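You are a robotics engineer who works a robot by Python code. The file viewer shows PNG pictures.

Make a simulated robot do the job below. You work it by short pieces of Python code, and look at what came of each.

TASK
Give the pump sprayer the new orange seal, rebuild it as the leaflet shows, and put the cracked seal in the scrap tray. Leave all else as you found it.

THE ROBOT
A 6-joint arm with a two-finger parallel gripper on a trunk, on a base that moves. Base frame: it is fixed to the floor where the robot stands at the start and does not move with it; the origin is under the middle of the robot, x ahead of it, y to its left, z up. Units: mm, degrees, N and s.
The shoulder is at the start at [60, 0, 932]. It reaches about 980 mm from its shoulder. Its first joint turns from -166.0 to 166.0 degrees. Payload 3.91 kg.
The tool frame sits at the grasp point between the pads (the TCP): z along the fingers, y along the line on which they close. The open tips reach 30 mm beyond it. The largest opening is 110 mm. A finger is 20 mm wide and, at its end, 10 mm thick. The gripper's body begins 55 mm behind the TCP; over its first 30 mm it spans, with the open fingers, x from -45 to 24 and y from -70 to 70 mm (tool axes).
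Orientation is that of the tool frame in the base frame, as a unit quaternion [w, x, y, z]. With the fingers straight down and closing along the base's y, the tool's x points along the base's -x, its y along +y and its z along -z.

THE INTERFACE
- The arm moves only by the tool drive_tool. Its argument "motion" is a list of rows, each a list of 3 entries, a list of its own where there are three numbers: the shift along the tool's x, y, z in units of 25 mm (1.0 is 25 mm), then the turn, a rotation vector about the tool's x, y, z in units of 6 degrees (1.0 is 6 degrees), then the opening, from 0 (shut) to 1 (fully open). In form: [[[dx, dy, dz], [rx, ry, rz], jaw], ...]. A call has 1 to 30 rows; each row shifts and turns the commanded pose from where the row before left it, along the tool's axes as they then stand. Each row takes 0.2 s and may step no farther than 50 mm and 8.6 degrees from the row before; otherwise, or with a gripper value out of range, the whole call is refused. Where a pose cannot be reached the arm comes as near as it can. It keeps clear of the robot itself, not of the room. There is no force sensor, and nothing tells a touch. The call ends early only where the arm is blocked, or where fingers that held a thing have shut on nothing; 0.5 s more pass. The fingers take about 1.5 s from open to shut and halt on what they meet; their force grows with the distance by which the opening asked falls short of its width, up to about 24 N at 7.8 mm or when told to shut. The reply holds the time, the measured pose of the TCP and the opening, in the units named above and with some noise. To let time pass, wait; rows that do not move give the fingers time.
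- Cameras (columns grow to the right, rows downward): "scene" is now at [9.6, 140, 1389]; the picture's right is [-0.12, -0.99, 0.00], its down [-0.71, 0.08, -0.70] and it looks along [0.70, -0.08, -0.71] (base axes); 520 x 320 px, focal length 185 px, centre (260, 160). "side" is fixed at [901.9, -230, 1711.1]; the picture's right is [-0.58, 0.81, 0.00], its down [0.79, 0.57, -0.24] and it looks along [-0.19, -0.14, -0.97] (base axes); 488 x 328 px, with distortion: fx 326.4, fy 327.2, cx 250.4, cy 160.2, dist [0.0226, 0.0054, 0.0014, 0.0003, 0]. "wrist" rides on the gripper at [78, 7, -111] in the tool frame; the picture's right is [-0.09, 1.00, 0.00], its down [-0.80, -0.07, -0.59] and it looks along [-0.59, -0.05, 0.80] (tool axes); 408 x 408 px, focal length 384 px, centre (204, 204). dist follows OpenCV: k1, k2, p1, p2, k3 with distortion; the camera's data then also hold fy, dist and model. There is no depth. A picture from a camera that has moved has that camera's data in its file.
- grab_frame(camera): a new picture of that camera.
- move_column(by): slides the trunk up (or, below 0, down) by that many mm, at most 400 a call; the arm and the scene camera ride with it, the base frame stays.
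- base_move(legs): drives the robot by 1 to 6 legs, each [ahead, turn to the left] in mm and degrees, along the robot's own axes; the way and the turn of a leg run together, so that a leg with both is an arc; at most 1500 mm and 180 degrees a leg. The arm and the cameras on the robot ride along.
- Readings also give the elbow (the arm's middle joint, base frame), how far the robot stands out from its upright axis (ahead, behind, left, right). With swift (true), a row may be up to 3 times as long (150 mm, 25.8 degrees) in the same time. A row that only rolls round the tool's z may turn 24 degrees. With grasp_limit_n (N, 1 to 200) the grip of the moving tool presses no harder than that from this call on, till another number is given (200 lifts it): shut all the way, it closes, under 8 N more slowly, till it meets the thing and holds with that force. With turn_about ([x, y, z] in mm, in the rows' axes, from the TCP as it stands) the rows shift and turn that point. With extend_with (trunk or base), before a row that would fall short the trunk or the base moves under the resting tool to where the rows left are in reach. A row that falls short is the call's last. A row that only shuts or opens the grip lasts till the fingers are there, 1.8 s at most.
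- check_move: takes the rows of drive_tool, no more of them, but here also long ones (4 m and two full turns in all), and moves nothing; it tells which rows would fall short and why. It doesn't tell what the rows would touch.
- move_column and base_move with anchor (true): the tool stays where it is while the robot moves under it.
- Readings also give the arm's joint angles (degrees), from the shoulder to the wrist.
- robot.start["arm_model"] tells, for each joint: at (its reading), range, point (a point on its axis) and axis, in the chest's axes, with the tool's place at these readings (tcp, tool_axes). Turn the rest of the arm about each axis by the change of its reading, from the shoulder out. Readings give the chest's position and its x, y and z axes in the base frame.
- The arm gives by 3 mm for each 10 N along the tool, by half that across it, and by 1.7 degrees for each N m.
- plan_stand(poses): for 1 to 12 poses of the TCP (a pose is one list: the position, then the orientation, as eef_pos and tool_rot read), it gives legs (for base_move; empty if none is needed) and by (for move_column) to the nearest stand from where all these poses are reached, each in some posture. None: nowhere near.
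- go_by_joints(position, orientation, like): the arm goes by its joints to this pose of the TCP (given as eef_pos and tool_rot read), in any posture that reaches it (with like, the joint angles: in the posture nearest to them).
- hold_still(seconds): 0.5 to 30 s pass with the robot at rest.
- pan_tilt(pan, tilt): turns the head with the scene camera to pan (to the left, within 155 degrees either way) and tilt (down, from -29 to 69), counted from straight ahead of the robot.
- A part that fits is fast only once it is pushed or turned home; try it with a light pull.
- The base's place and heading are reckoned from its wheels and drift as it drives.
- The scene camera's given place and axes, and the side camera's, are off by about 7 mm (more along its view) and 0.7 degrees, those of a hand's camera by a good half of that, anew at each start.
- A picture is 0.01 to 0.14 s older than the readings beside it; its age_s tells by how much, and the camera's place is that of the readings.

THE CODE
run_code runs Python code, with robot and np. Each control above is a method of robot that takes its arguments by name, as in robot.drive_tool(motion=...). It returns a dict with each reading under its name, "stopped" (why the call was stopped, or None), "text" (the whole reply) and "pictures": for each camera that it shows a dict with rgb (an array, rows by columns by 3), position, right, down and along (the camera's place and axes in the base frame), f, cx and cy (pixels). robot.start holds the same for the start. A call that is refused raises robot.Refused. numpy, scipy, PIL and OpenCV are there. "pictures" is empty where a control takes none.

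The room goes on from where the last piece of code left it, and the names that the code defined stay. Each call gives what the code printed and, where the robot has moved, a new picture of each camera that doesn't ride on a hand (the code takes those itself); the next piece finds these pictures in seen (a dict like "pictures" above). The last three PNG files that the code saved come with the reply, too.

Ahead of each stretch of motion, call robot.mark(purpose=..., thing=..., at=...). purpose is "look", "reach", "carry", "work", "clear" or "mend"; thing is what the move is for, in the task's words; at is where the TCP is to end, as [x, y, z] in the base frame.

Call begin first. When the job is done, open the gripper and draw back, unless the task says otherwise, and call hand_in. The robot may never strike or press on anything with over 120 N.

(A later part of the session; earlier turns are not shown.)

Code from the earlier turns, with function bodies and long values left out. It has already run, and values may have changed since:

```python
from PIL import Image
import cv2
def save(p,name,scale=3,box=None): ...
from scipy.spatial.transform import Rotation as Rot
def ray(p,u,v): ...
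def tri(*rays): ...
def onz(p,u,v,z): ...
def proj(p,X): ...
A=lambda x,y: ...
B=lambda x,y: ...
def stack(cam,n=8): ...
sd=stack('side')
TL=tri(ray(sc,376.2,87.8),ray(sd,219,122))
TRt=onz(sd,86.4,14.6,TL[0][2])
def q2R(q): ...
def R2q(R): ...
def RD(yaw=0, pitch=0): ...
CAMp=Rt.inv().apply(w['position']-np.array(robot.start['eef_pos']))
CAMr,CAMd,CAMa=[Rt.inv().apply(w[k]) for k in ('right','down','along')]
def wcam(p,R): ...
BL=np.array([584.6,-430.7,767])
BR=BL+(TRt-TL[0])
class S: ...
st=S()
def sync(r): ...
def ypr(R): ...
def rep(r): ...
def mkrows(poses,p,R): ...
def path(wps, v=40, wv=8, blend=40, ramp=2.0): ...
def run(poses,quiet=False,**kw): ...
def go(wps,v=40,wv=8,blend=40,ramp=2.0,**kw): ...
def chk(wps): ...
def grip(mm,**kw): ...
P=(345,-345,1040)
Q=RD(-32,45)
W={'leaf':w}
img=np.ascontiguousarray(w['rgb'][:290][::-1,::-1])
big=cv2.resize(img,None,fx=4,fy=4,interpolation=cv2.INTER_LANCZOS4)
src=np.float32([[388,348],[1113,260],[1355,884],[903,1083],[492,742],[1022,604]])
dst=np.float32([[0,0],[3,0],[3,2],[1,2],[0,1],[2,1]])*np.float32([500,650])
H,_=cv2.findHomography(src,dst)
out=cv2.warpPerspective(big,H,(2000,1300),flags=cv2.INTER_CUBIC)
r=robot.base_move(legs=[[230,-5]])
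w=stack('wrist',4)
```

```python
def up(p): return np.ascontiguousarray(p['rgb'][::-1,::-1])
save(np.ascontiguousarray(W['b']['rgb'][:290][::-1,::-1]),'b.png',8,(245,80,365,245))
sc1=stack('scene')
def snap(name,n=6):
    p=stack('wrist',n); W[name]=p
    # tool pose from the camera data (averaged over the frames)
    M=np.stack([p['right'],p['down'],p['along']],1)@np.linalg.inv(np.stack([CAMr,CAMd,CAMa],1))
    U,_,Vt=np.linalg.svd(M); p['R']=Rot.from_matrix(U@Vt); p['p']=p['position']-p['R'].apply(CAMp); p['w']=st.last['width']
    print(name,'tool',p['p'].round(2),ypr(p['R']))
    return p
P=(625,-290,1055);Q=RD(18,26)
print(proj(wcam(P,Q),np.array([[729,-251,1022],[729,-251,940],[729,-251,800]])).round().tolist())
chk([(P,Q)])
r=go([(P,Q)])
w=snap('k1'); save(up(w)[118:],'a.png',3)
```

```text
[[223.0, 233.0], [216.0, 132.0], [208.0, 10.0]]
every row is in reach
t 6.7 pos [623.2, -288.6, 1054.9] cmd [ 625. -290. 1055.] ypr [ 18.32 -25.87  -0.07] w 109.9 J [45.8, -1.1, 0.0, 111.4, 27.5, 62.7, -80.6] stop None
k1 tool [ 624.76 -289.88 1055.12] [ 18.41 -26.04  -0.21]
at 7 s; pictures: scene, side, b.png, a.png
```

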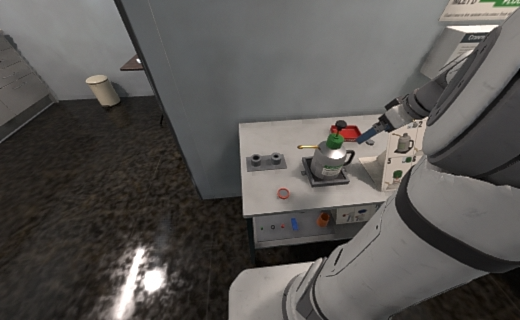

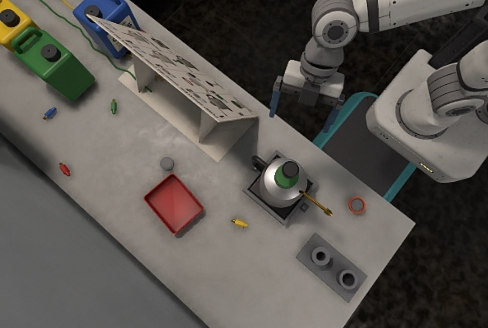

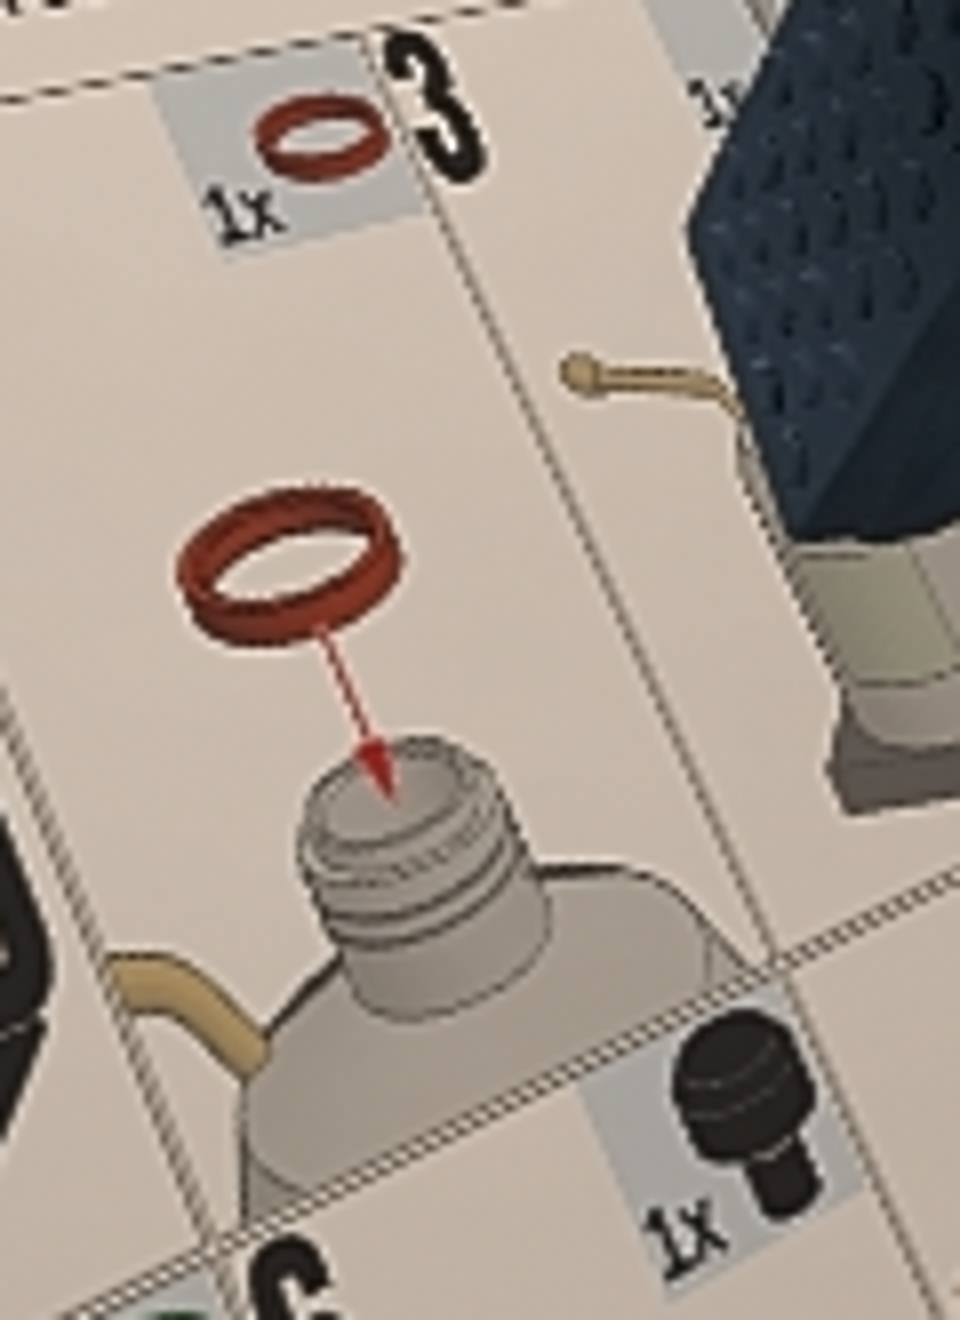

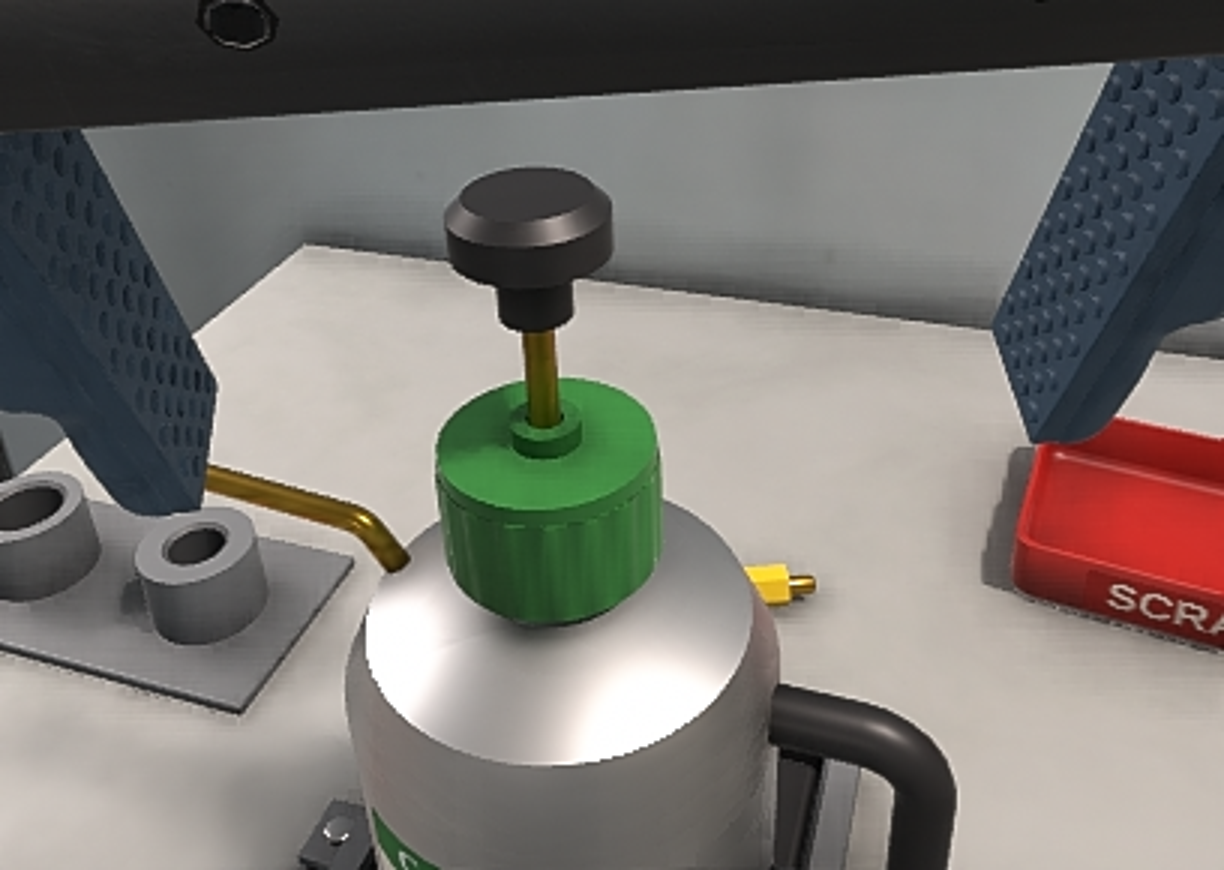

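```python
def U(x,y,s=3,x0=0,y0=118): return (408-(x0+x/s),408-(y0+y/s))   # upright enlarged view -> raw continuous px
print(tri(ray(W['k1'],*U(527,194)),ray(sd,*B(641,236))))
P=(732,-248,1075);Q=RD(-15)
r=go([((690,-265,1085),RD(-3,9),85),(P,Q,70)])
w=snap('k2'); save(up(w)[118:],'a.png',3)
```

```text
(array([ 729.5, -245. , 1016.2]), [1.5, 1.5])
t 8.7 pos [731.3, -247.1, 1075.9] cmd [ 732. -248. 1075.] ypr [-15.06   0.     0.  ] w 69.2 J [22.9, 12.9, 0.0, 87.9, 0.1, 79.1, -13.2] stop None
k2 tool [ 732.95 -247.48 1075.05] [-14.96  -0.12   0.09]
at 9 s; pictures: scene, side, a.png
```

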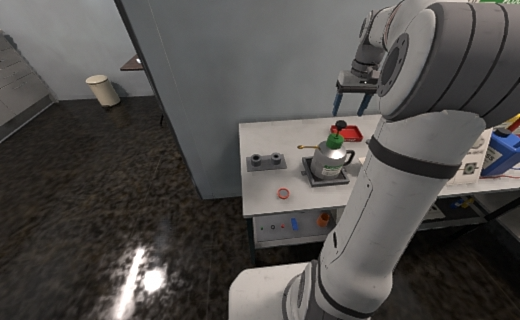

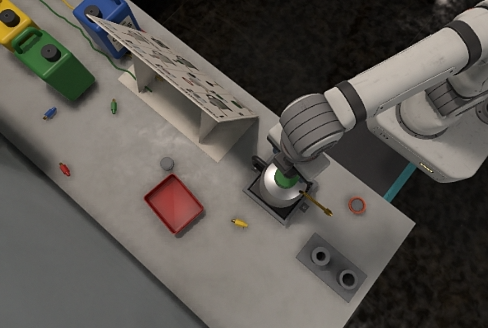

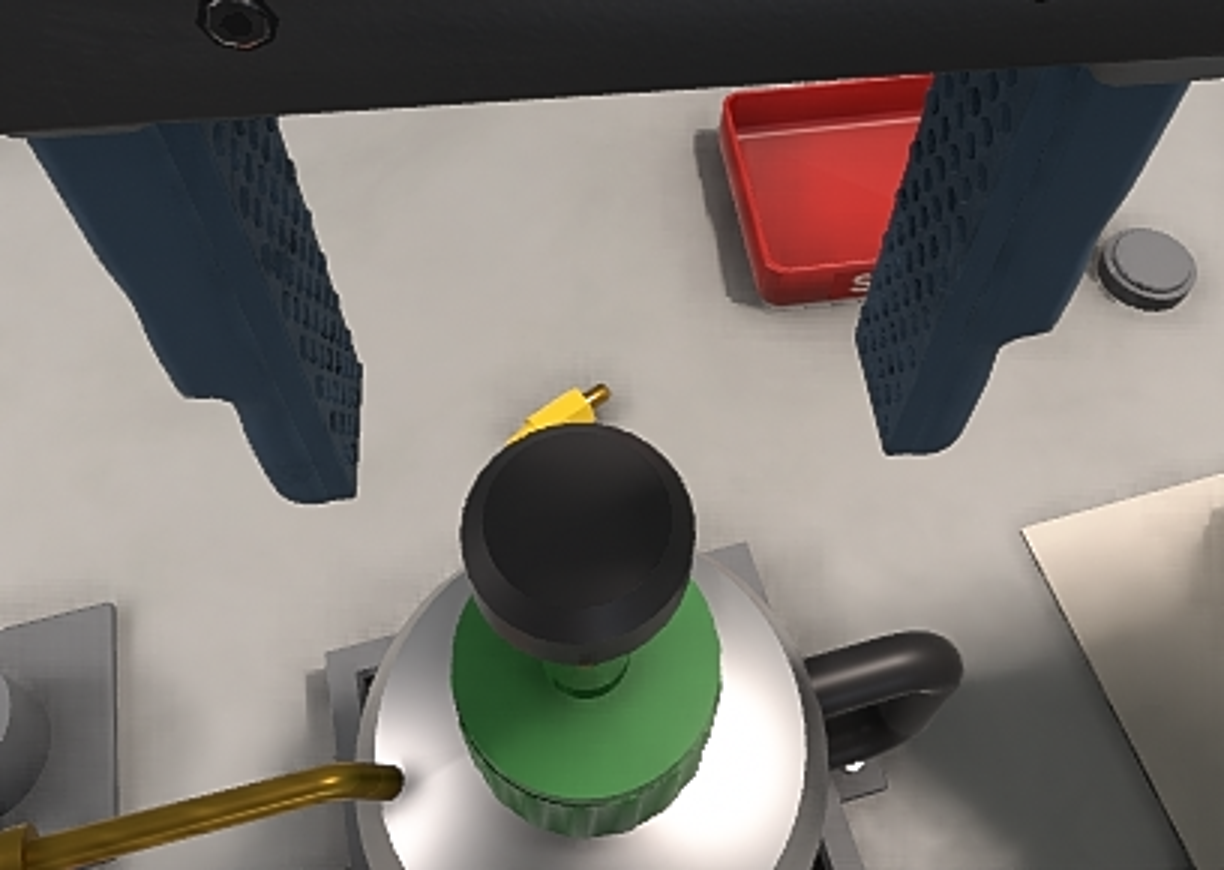

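```python
ps=[robot.grab_frame(camera='wrist')['pictures']['wrist'] for i in range(8)]
print(np.array([np.r_[p['position'],p['along']] for p in ps]))
def toU(uv,s=3,x0=0,y0=118):
    uv=np.atleast_2d(uv); return np.stack([(408-uv[:,0]-x0)*s,(408-uv[:,1]-y0)*s],-1)
tc=dict(position=CAMp,right=CAMr,down=CAMd,along=CAMa,f=384.3,cx=204,cy=204)
for wd in (109.9,69.2):
    print(wd,toU(proj(tc,np.array([[-10,wd/2,30],[10,wd/2,30],[-10,-wd/2,30],[10,-wd/2,30]]))).round().tolist())
print('knob top',tri(ray(W['k1'],*U(527,194)),ray(W['k2'],*U(577,519))))
print('yellow tip',tri(ray(W['k1'],*U(814,583)),ray(W['k2'],*U(607,390))))
print('lance root',tri(ray(W['k1'],*U(398,562)),ray(W['k2'],*U(392,783))))
print('plate corner',tri(ray(W['k1'],*U(353,558)),ray(W['k2'],*U(112,603))))
save(up(W['k1']),'a.png',8,(120,160,250,340)); save(up(W['k2']),'b.png',6,(80,210,330,408))
```

```text
[[ 6.5880e+02 -2.2040e+02  1.1859e+03  5.6060e-01 -2.0370e-01 -8.0260e-01]
 [ 6.5880e+02 -2.2040e+02  1.1859e+03  5.6060e-01 -2.0370e-01 -8.0260e-01]
 [ 6.5880e+02 -2.2040e+02  1.1859e+03  5.6060e-01 -2.0370e-01 -8.0260e-01]
 [ 6.5880e+02 -2.2040e+02  1.1859e+03  5.6060e-01 -2.0370e-01 -8.0260e-01]
 [ 6.5880e+02 -2.2040e+02  1.1859e+03  5.6060e-01 -2.0370e-01 -8.0260e-01]
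 [ 6.5880e+02 -2.2040e+02  1.1859e+03  5.6060e-01 -2.0370e-01 -8.0260e-01]
 [ 6.5880e+02 -2.2040e+02  1.1859e+03  5.6060e-01 -2.0370e-01 -8.0260e-01]
 [ 6.5880e+02 -2.2040e+02  1.1859e+03  5.6060e-01 -2.0370e-01 -8.0260e-01]]
109.9 [[220.0, 375.0], [203.0, 506.0], [980.0, 317.0], [1021.0, 439.0]]
69.2 [[365.0, 364.0], [359.0, 493.0], [843.0, 328.0], [874.0, 451.0]]
knob top (array([ 732.5, -241.7, 1014.3]), [0.7, 0.7])
yellow tip (array([ 889.1, -302.6,  765.7]), [1.2, 1.2])
lance root (array([ 735.8, -193.6,  894.9]), [0.7, 0.7])
plate corner (array([869. , -97.1, 760.9]), [0.9, 0.9])
at 9 s; pictures: a.png, b.png
```

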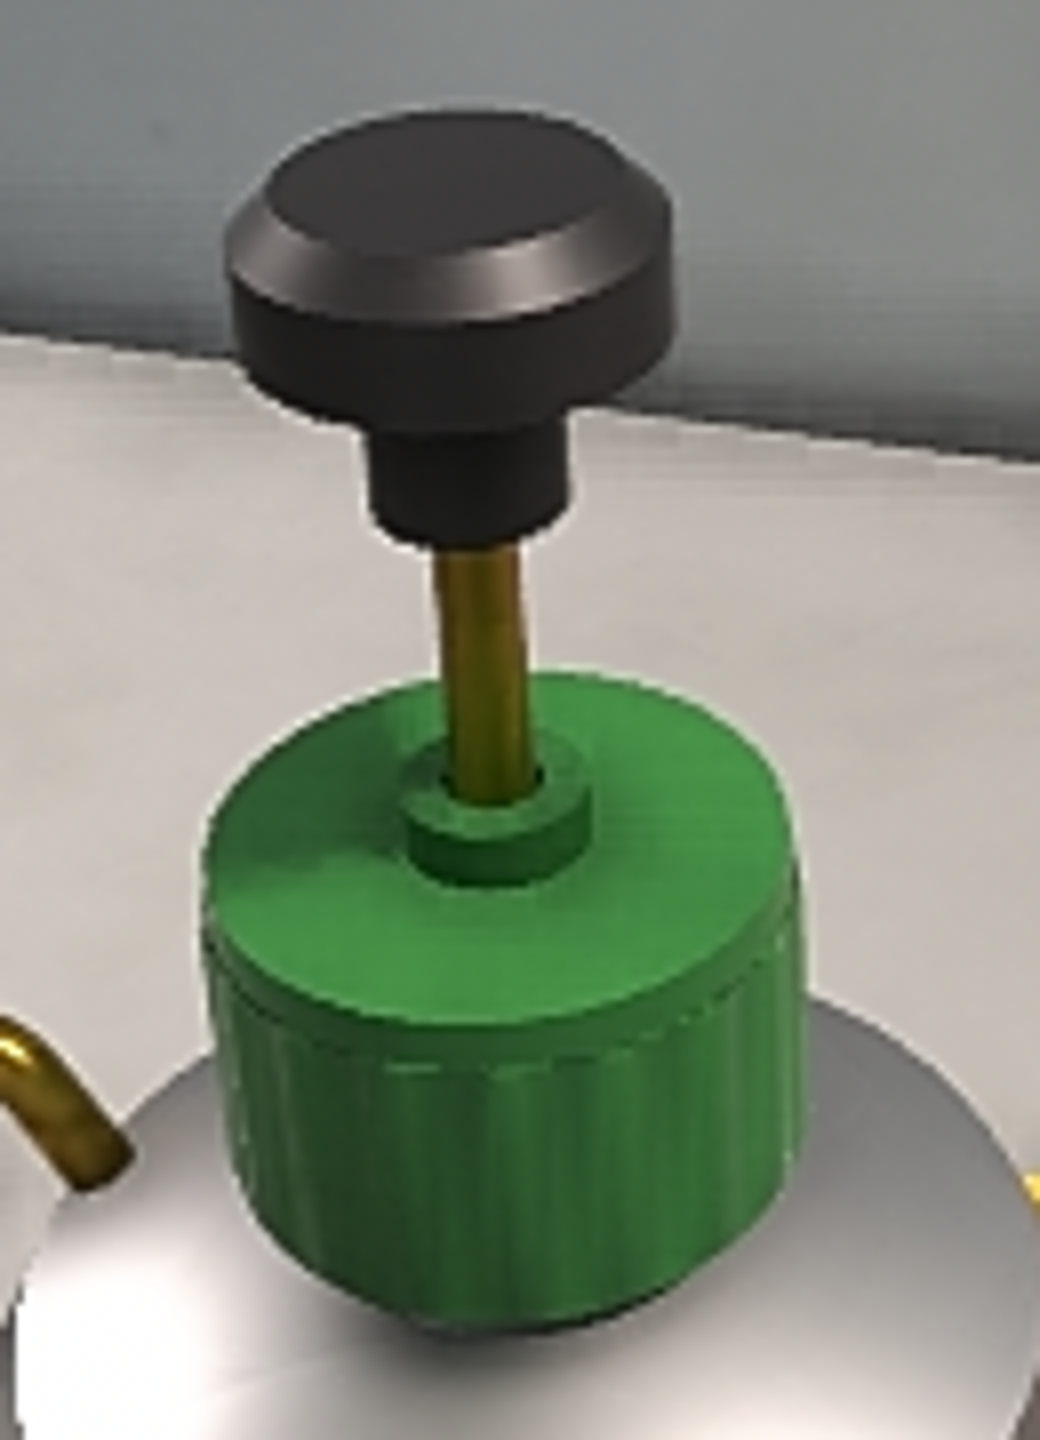

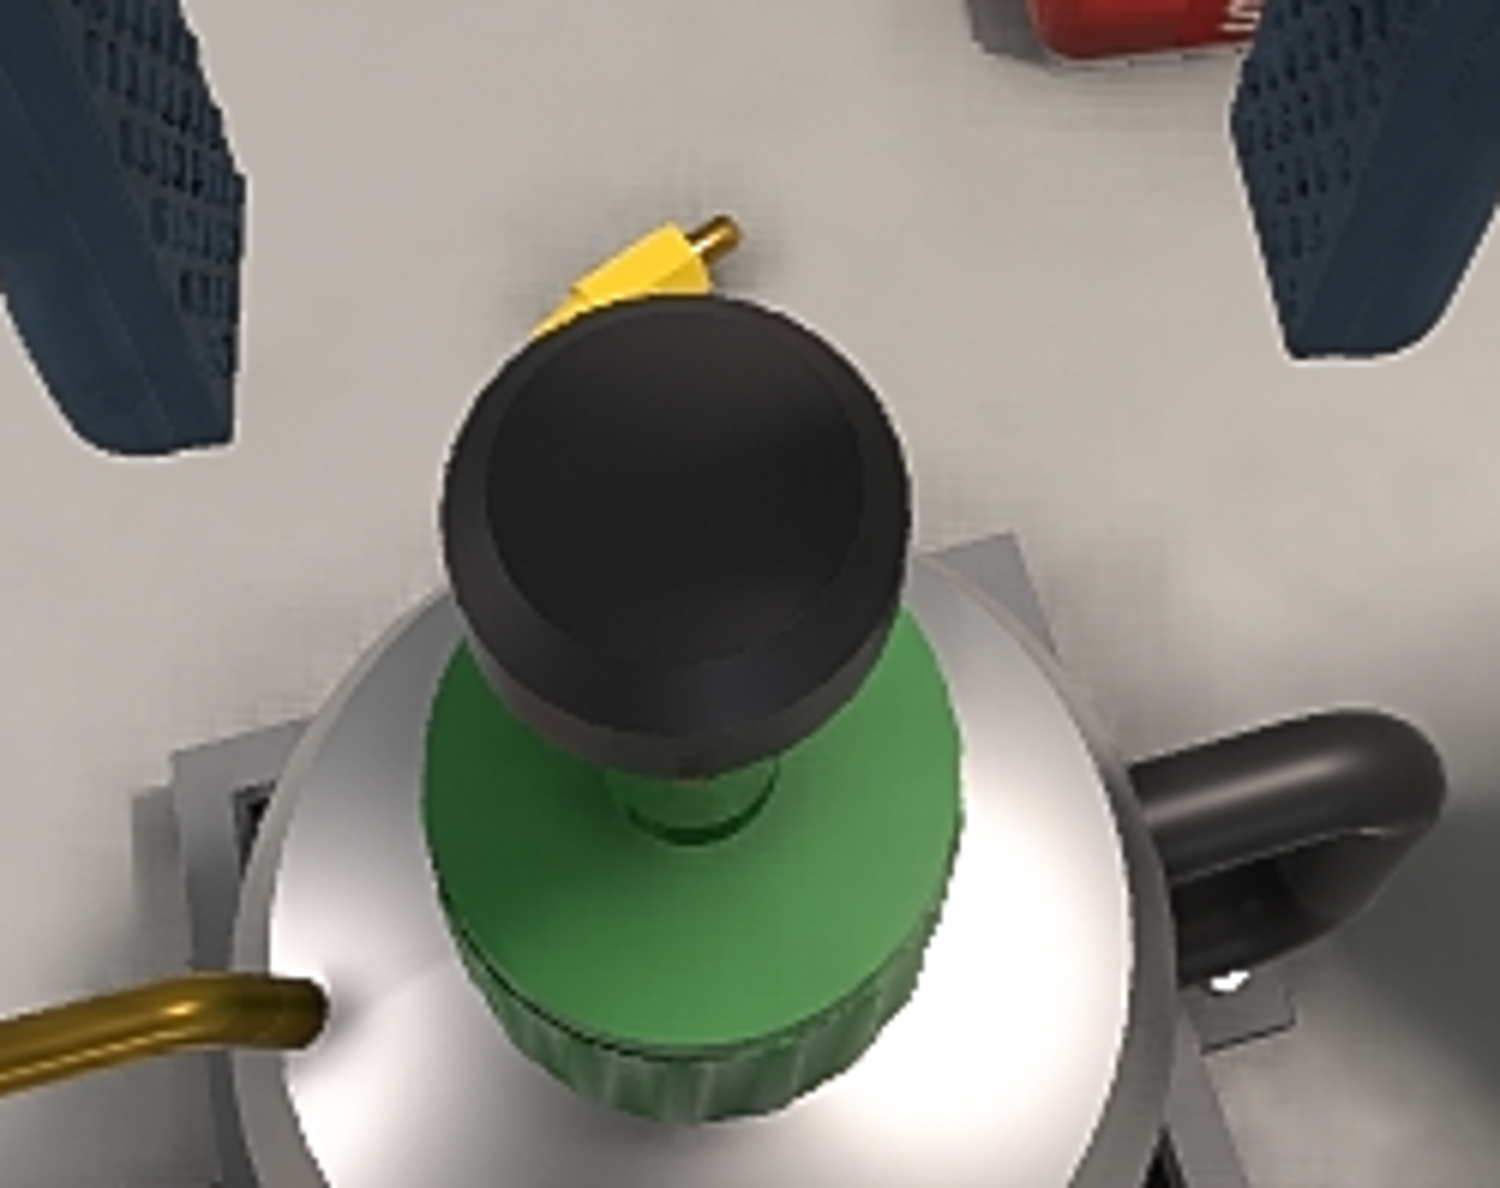

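```python
from scipy.optimize import least_squares
from scipy.ndimage import map_coordinates, gaussian_filter
def circ(c,r,ang,Rm=None):
    v=np.stack([r*np.cos(ang),r*np.sin(ang),0*ang],-1)
    if Rm is not None: v=Rm.apply(v)
    return np.array(c,float)+v
def bear(p,c): d=np.array(p['position'])-np.array(c); return np.arctan2(d[1],d[0])
def edges(p,c,r,arcs=((-180,180),),win=2.5,step=6,Rm=None,sign=0,sig=0.6):
    # arcs in degrees, 0 = side nearest to the camera, + = right in the upright view
    im=np.stack([gaussian_filter(p['rgb'][...,k].astype(float),sig) for k in range(3)],-1)
    b=bear(p,c); a=np.concatenate([np.radians(np.arange(lo,hi,step)) for lo,hi in arcs])+b
    uv=proj(p,circ(c,r,a,Rm)); t=proj(p,circ(c,r,a+.01,Rm))-uv; t/=np.linalg.norm(t,axis=1)[:,None]; n=np.stack([-t[:,1],t[:,0]],1)
    cc=proj(p,np.array(c,float)); n*=np.sign(((uv-cc)*n).sum(1))[:,None]
    s=np.arange(-win,win+.01,.1); out=[]
    for x,m in zip(uv,n):
        if not(3<x[0]<405 and 3<x[1]<405): continue
        f=lambda o:np.stack([map_coordinates(im[...,k],[x[1]+(s+o)*m[1]-.5,x[0]+(s+o)*m[0]-.5],order=1) for k in range(3)],-1)
        d=f(.6)-f(-.6); g=np.linalg.norm(d,axis=1) if sign==0 else sign*d.sum(1)/1.7; i=g.argmax()
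        if 0<i<len(s)-1 and g[i]>4: out.append(x+s[i]*m)
    return np.array(out).reshape(-1,2)
def cres(p,pts,c,r,Rm=None):
    a=np.linspace(0,2*np.pi,121); uv=proj(p,circ(c,r,a,Rm)); mid=(uv[1:]+uv[:-1])/2; t=uv[1:]-uv[:-1]; t/=np.linalg.norm(t,axis=1)[:,None]
    i=np.linalg.norm(pts[:,None]-mid[None],axis=2).argmin(1); d=pts-mid[i]
    return d[:,0]*t[i,1]-d[:,1]*t[i,0]
OBS={}
def fitc(name,views,c,r,fix={},win=2.5,sign=0,it=3,pr=True):
    x=np.array([*c,r],float)
    for k,v in fix.items(): x['xyzr'.index(k)]=v
    free=[i for i in range(4) if 'xyzr'[i] not in fix]
    for t in range(it):
        E={k:edges(W[k],x[:3],x[3],a,win if t==0 else min(win,1.5),sign=sign) for k,a in views.items()}
        def f(y):
            z=x.copy();z[free]=y; return np.concatenate([cres(W[k],e,z[:3],z[3]) for k,e in E.items() if len(e)])
        s=least_squares(f,x[free],loss='soft_l1',f_scale=.3); x[free]=s.x
    for k,e in E.items(): OBS[name,k]=e[np.abs(cres(W[k],e,x[:3],x[3]))<1.2] if len(e) else e
    if pr: print(name,x.round(2),'n',len(s.fun),'med',np.median(np.abs(s.fun)).round(2))
    return x
def show(p,name,circles=(),pts=(),s=5,box=(0,118,408,408),pix=()):
    if isinstance(p,str): p=W[p]
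    im=np.array(Image.fromarray(up(p)).crop(box).resize((int((box[2]-box[0])*s),int((box[3]-box[1])*s)),Image.BICUBIC))
    for x in circles:
        uv=toU(proj(p,circ(x[:3],x[3],np.linspace(0,2*np.pi,48,endpoint=False))),s,box[0],box[1])
        for u in uv: cv2.circle(im,(int(round(u[0])),int(round(u[1]))),1,(255,0,255),-1)
    for X in pts:
        u=toU(proj(p,np.array(X,float)),s,box[0],box[1])[0]; cv2.drawMarker(im,(int(u[0]),int(u[1])),(0,255,255),cv2.MARKER_CROSS,10,1)
    for e in pix:
        for u in toU(e,s,box[0],box[1]): cv2.circle(im,(int(round(u[0])),int(round(u[1]))),1,(0,255,255),-1)
    Image.fromarray(im).save(name)
def zat(p,uv,c,r):
    # height at which the ray meets the vertical cylinder (near side)
    o,d=ray(p,*uv); h=np.linalg.norm(d[:2]); e=d[:2]/h; q=np.array(c[:2])-o[:2]; al=q@e; pe=abs(q[0]*e[1]-q[1]*e[0])
    t=(al-np.sqrt(max(r*r-pe*pe,0))*np.sign(r))/h; return round(float(o[2]+t*d[2]),1)
U1=lambda x,y:U(x,y,8,120,160);U2=lambda x,y:U(x,y,6,80,210)
c=tri(ray(W['k1'],*U1(499,836)),ray(W['k2'],*U2(693,778)));print(c)
ct=fitc('collar_top',{'k1':[(-170,160)],'k2':[(-110,110)]},c[0],27)
ks=fitc('knob_sh',{'k1':[(-80,100)],'k2':[(90,270)]},(732.5,-241.7,1009),18)
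tk=fitc('tank_sh',{'k1':[(-90,30)],'k2':[(-130,-70),(70,130)]},(732.5,-241.7,888),54,win=4)
AX=ct[:2]
for n,uv,rad in [('knob top',U1(455,255),14),('knob side top',U1(458,322),18),('knob side bot',U1(463,434),18),('stem bot',U1(472,553),8.5),('boss top',U1(500,838),8.5),('collar top',U1(510,1025),27),('collar bot',U1(520,1330),27)]: print(n,zat(W['k1'],uv,AX,rad))
d=np.dot(np.r_[AX,975]-W['k1']['position'],W['k1']['along']); print('rod dia',88/8*d/384.3,'stem',203/8*(d-7)/384.3,'hole',106/8*(d+10)/384.3)
show('k1','a.png',[ct,ks,tk],box=(100,160,280,400));show('k2','b.png',[ct,ks,tk],box=(80,210,330,408))
```

```text
(array([ 730.6, -241.9,  947.8]), [1.5, 1.5])
collar_top [ 732.69 -242.22  947.39   27.83] n 76 med 0.47
knob_sh [ 732.81 -241.4  1010.5    18.68] n 55 med 0.31
tank_sh [ 734.13 -241.95  890.54   52.39] n 38 med 0.33
knob top 1014.3
knob side top 1010.4
knob side bot 1000.2
stem bot 983.2
boss top 953.0
collar top 946.7
collar bot 911.2
rod dia 7.9117678837146155 stem 17.788805997192057 hole 9.874866763579053
at 9 s; pictures: a.png, b.png
```

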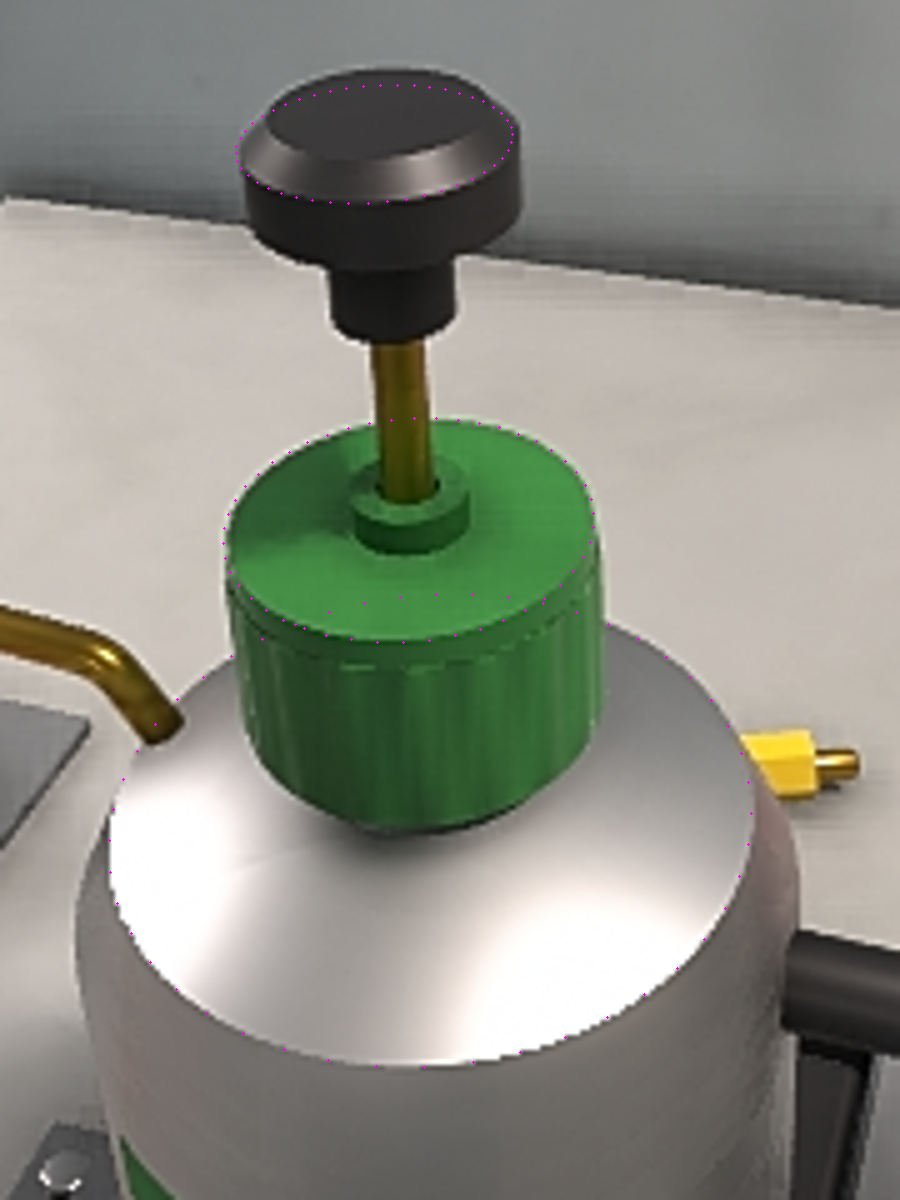

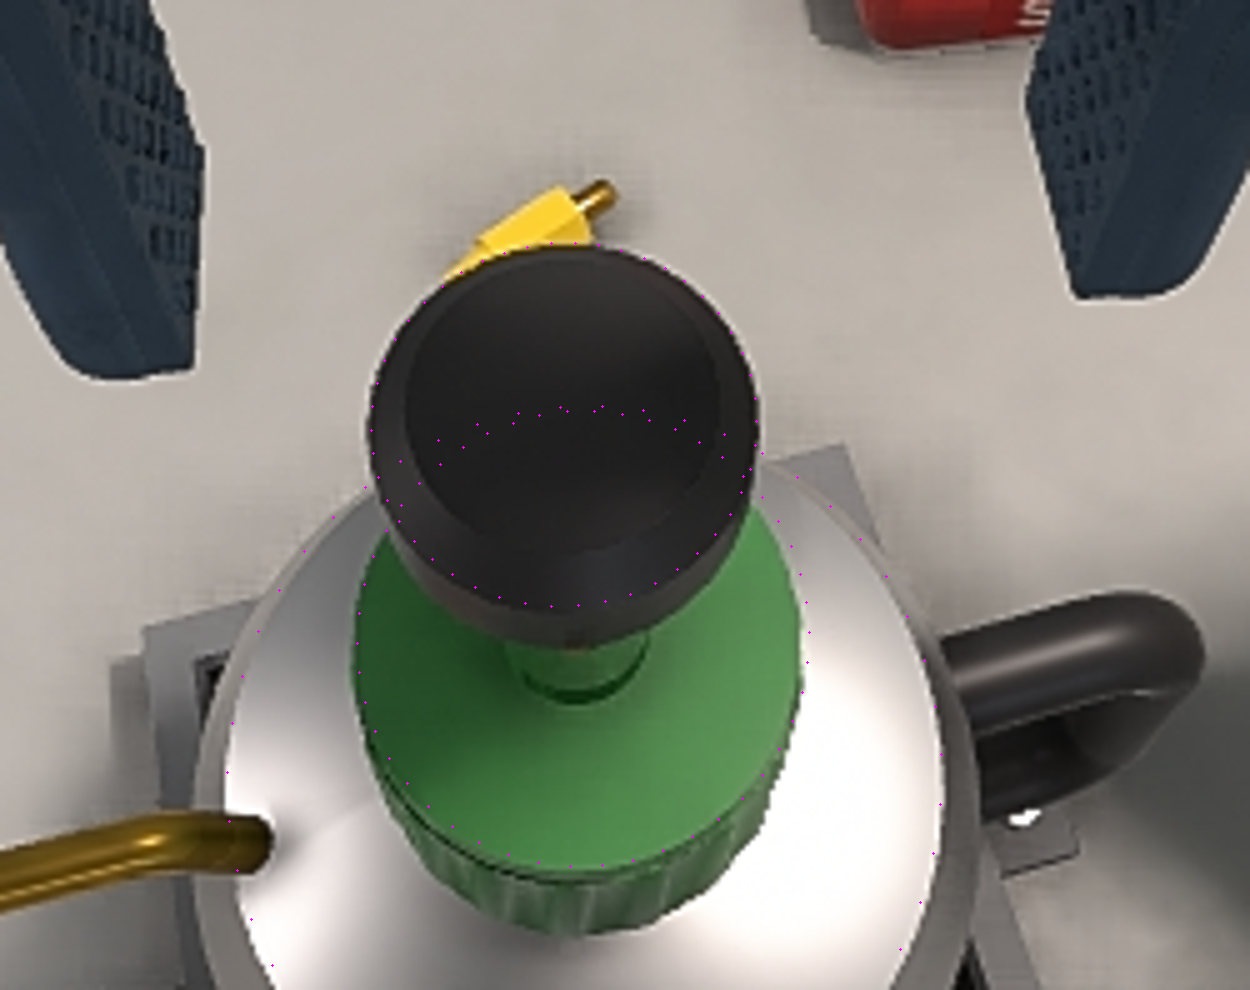

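```python
_snap=snap
def snap(name,n=4):
    p=_snap(name,n); p['cp']=st.p.copy(); p['cR']=st.R; p['ep']=np.array(st.last['eef_pos']); p['eR']=q2R(st.last['tool_rot']); return p
W['k1'].update(cp=np.array([625,-290,1055.]),cR=RD(18,26)); W['k2'].update(cp=np.array([732,-248,1075.]),cR=RD(-15))
P=(732.3,-241.4,1023)
robot.mark(purpose='reach',thing='grip of the pump sprayer',at=list(P))
r=go([((732.3,-241.4,1048),None,58),(P,None,48)],v=22,blend=12)
snap('k3')
r=grip(0)
snap('k4')
show('k3','a.png',[ks,ct],s=4,box=(60,150,350,408));show('k4','b.png',[ks,ct],s=4,box=(60,150,350,408))
```

```text
t 9.9 pos [731.7, -243.9, 1024.0] cmd [ 732.3 -241.4 1023. ] ypr [-15.06   0.     0.  ] w 47.8 J [22.4, 13.9, 0.0, 94.6, 0.0, 71.5, -12.6] stop None
k3 tool [ 732.81 -243.27 1024.36] [-14.87   0.02   0.05]
t 11.0 pos [731.9, -243.7, 1023.7] cmd [ 732.3 -241.4 1023. ] ypr [-15.06   0.     0.  ] w 36.3 J [22.3, 13.9, 0.0, 94.7, 0.0, 71.4, -12.6] stop None
k4 tool [ 733.03 -243.01 1024.09] [-14.87   0.     0.03]
at 11 s; pictures: scene, side, a.png, b.png
```

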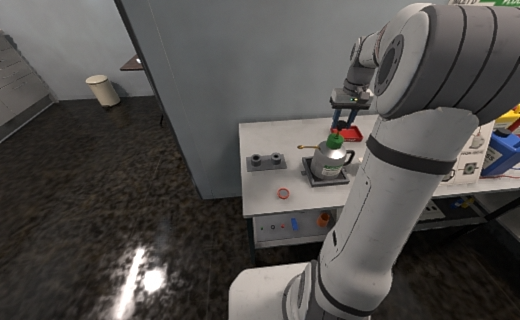

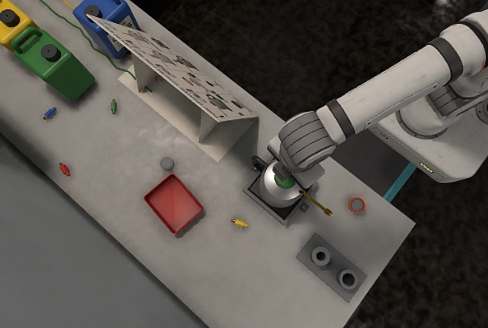

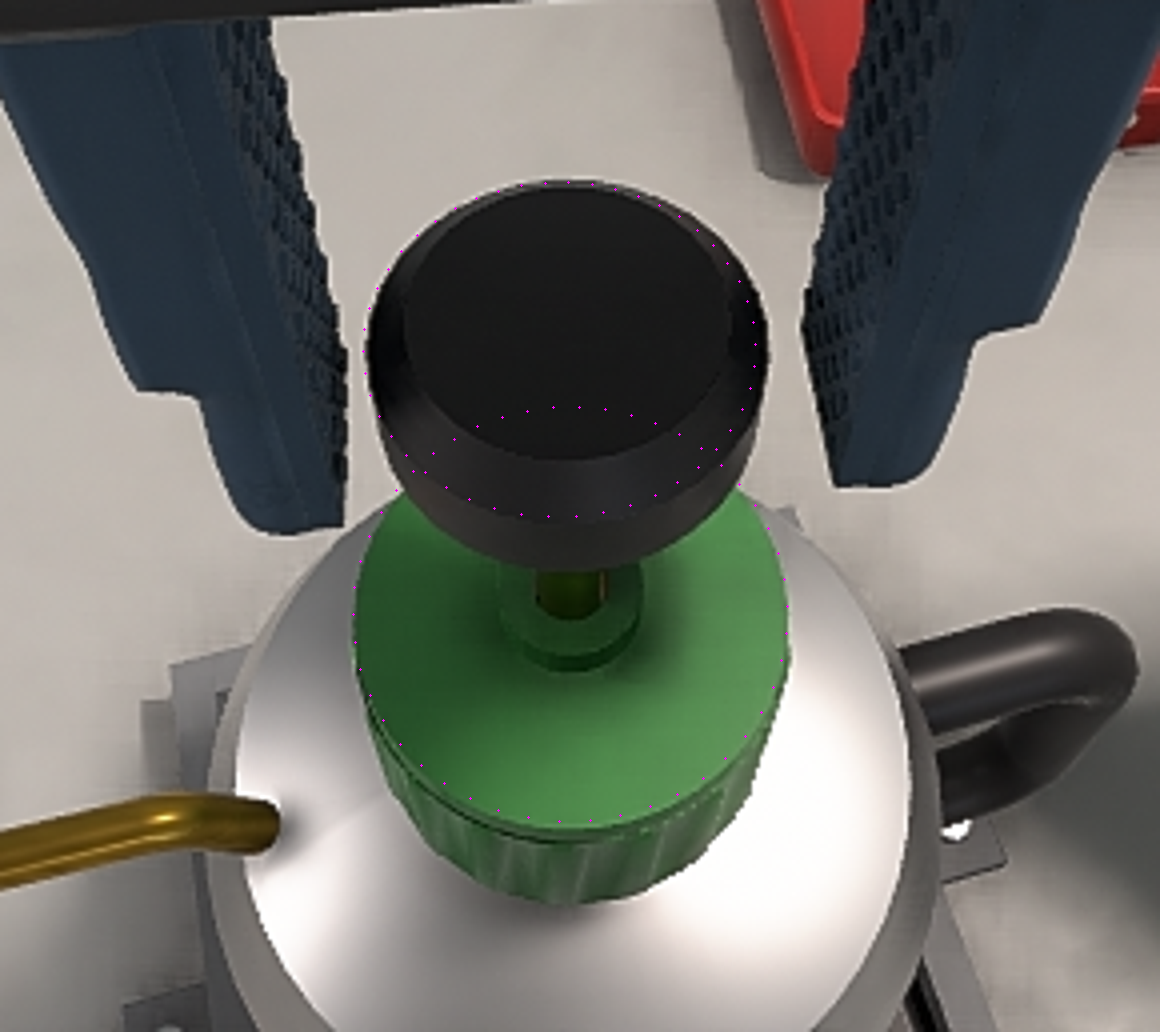

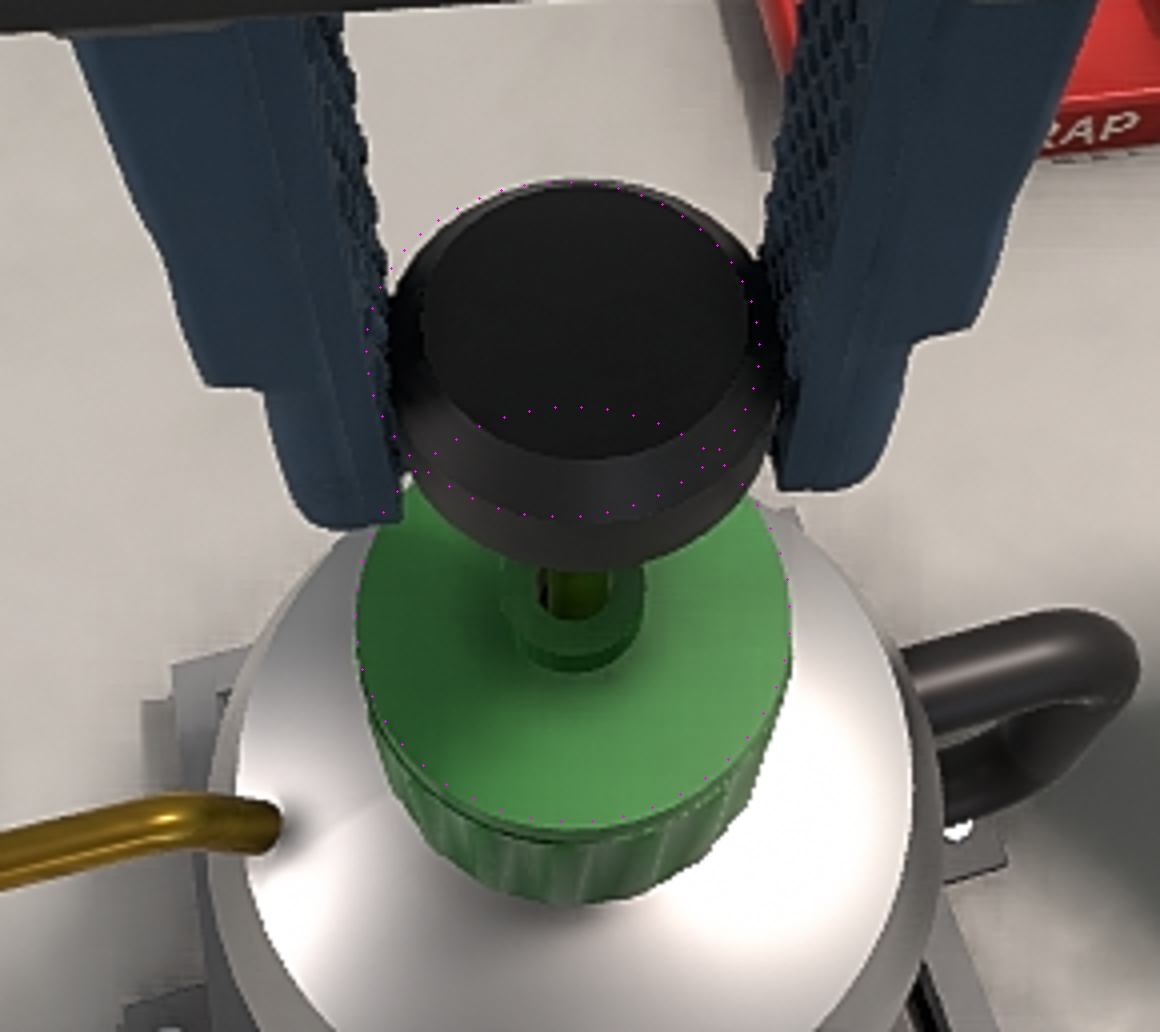

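```python
robot.mark(purpose='work',thing='grip of the pump sprayer',at=[732.3,-240.4,1058])
r=go([((732.3,-240.4,1058),)],v=7)
snap('k5')
show('k5','a.png',[ct,tk],s=4,box=(60,150,350,408))
s=stack('scene',4); save(s,'b.png',8,(290,80,380,195))
```

```text
t 12.8 pos [731.6, -242.5, 1057.8] cmd [ 732.3 -240.4 1058. ] ypr [-14.93  -0.26  -0.2 ] w 36.3 J [22.2, 12.7, 0.0, 90.8, -0.1, 76.3, -12.4] stop None
k5 tool [ 731.15 -241.55 1059.06] [-14.86  -0.18  -0.05]
at 13 s; pictures: scene, side, a.png, b.png
```

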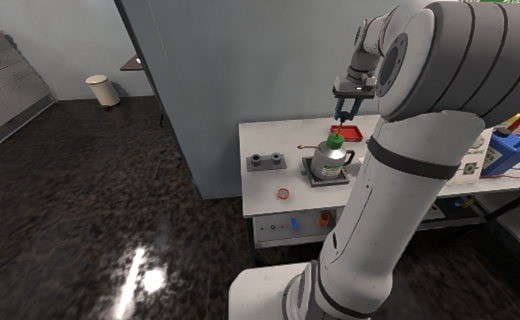

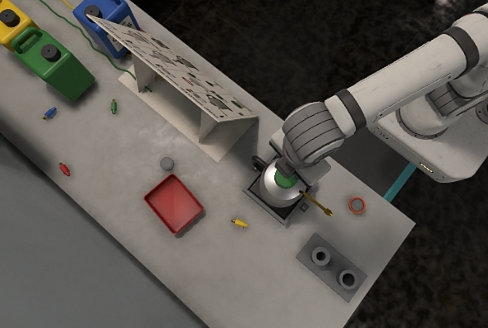

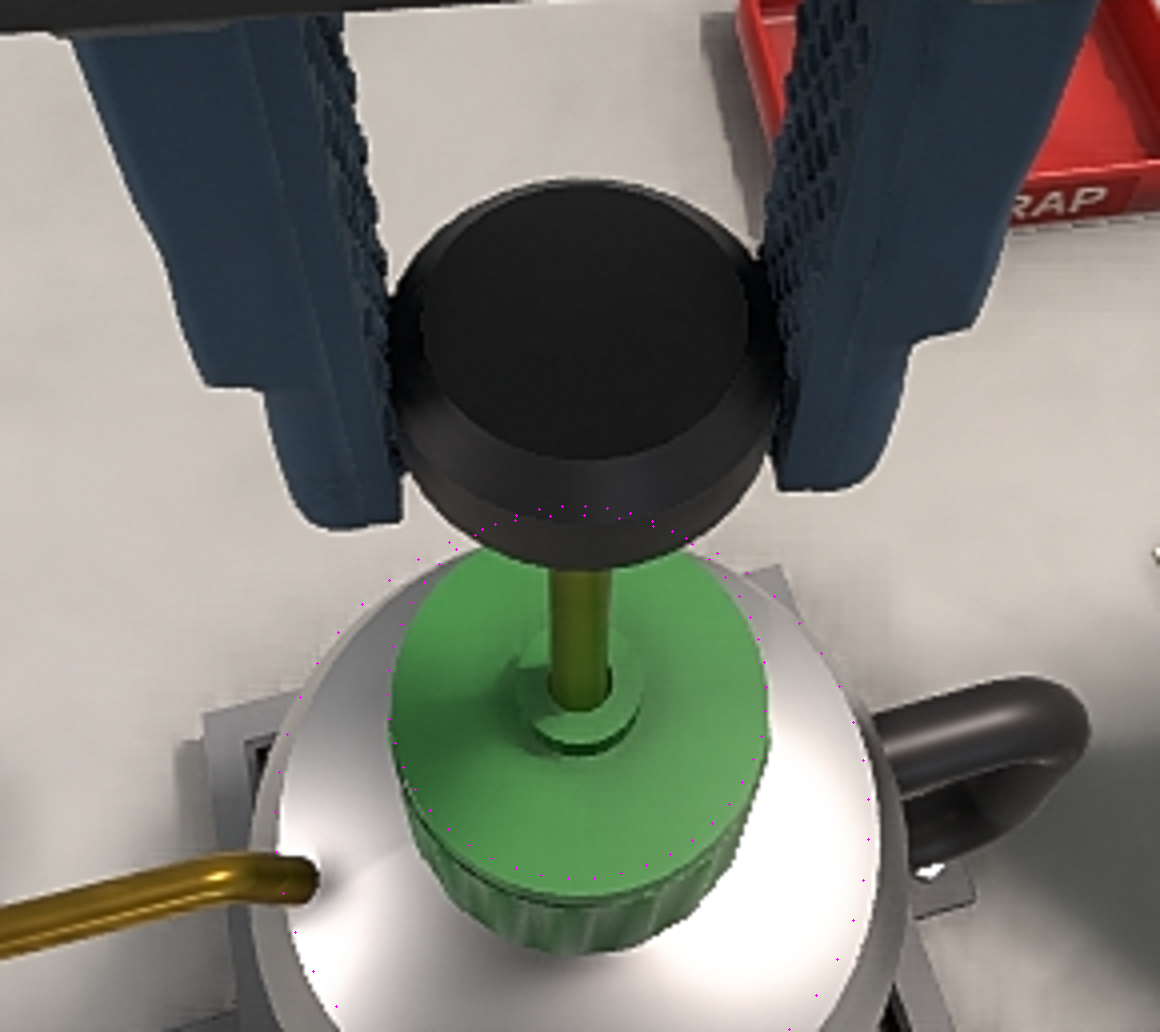

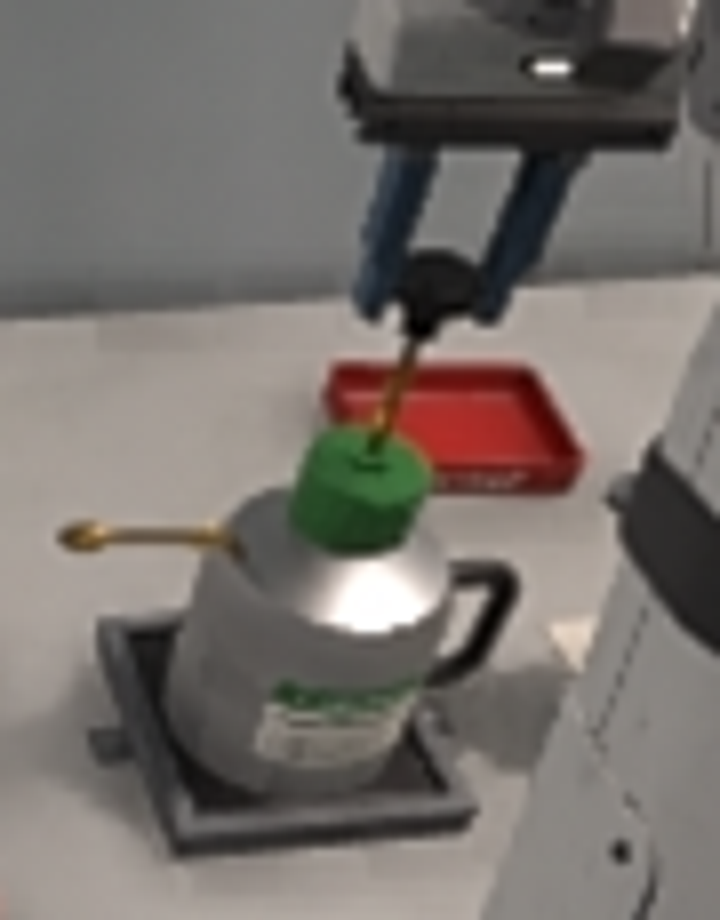

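```python
robot.mark(purpose='work',thing='grip of the pump sprayer',at=[732.3,-240.4,1108])
s0=s
r=go([((732.3,-240.4,1108),)],v=7)
snap('k6')
show('k6','a.png',[ct,tk],s=4,box=(60,150,350,408))
s=stack('scene',4); save(np.hstack([s0['rgb'][80:195,290:380],s['rgb'][80:195,290:380]]),'b.png',8)
```

```text
t 15.1 pos [731.0, -241.5, 1109.0] cmd [ 732.3 -240.4 1108. ] ypr [-15.06   0.03   0.23] w 36.3 J [22.3, 12.4, 0.0, 83.4, 0.3, 84.3, -12.6] stop None
k6 tool [ 732.63 -241.04 1108.86] [-1.494e+01  1.000e-02  2.800e-01]
at 15 s; pictures: scene, side, a.png, b.png
```

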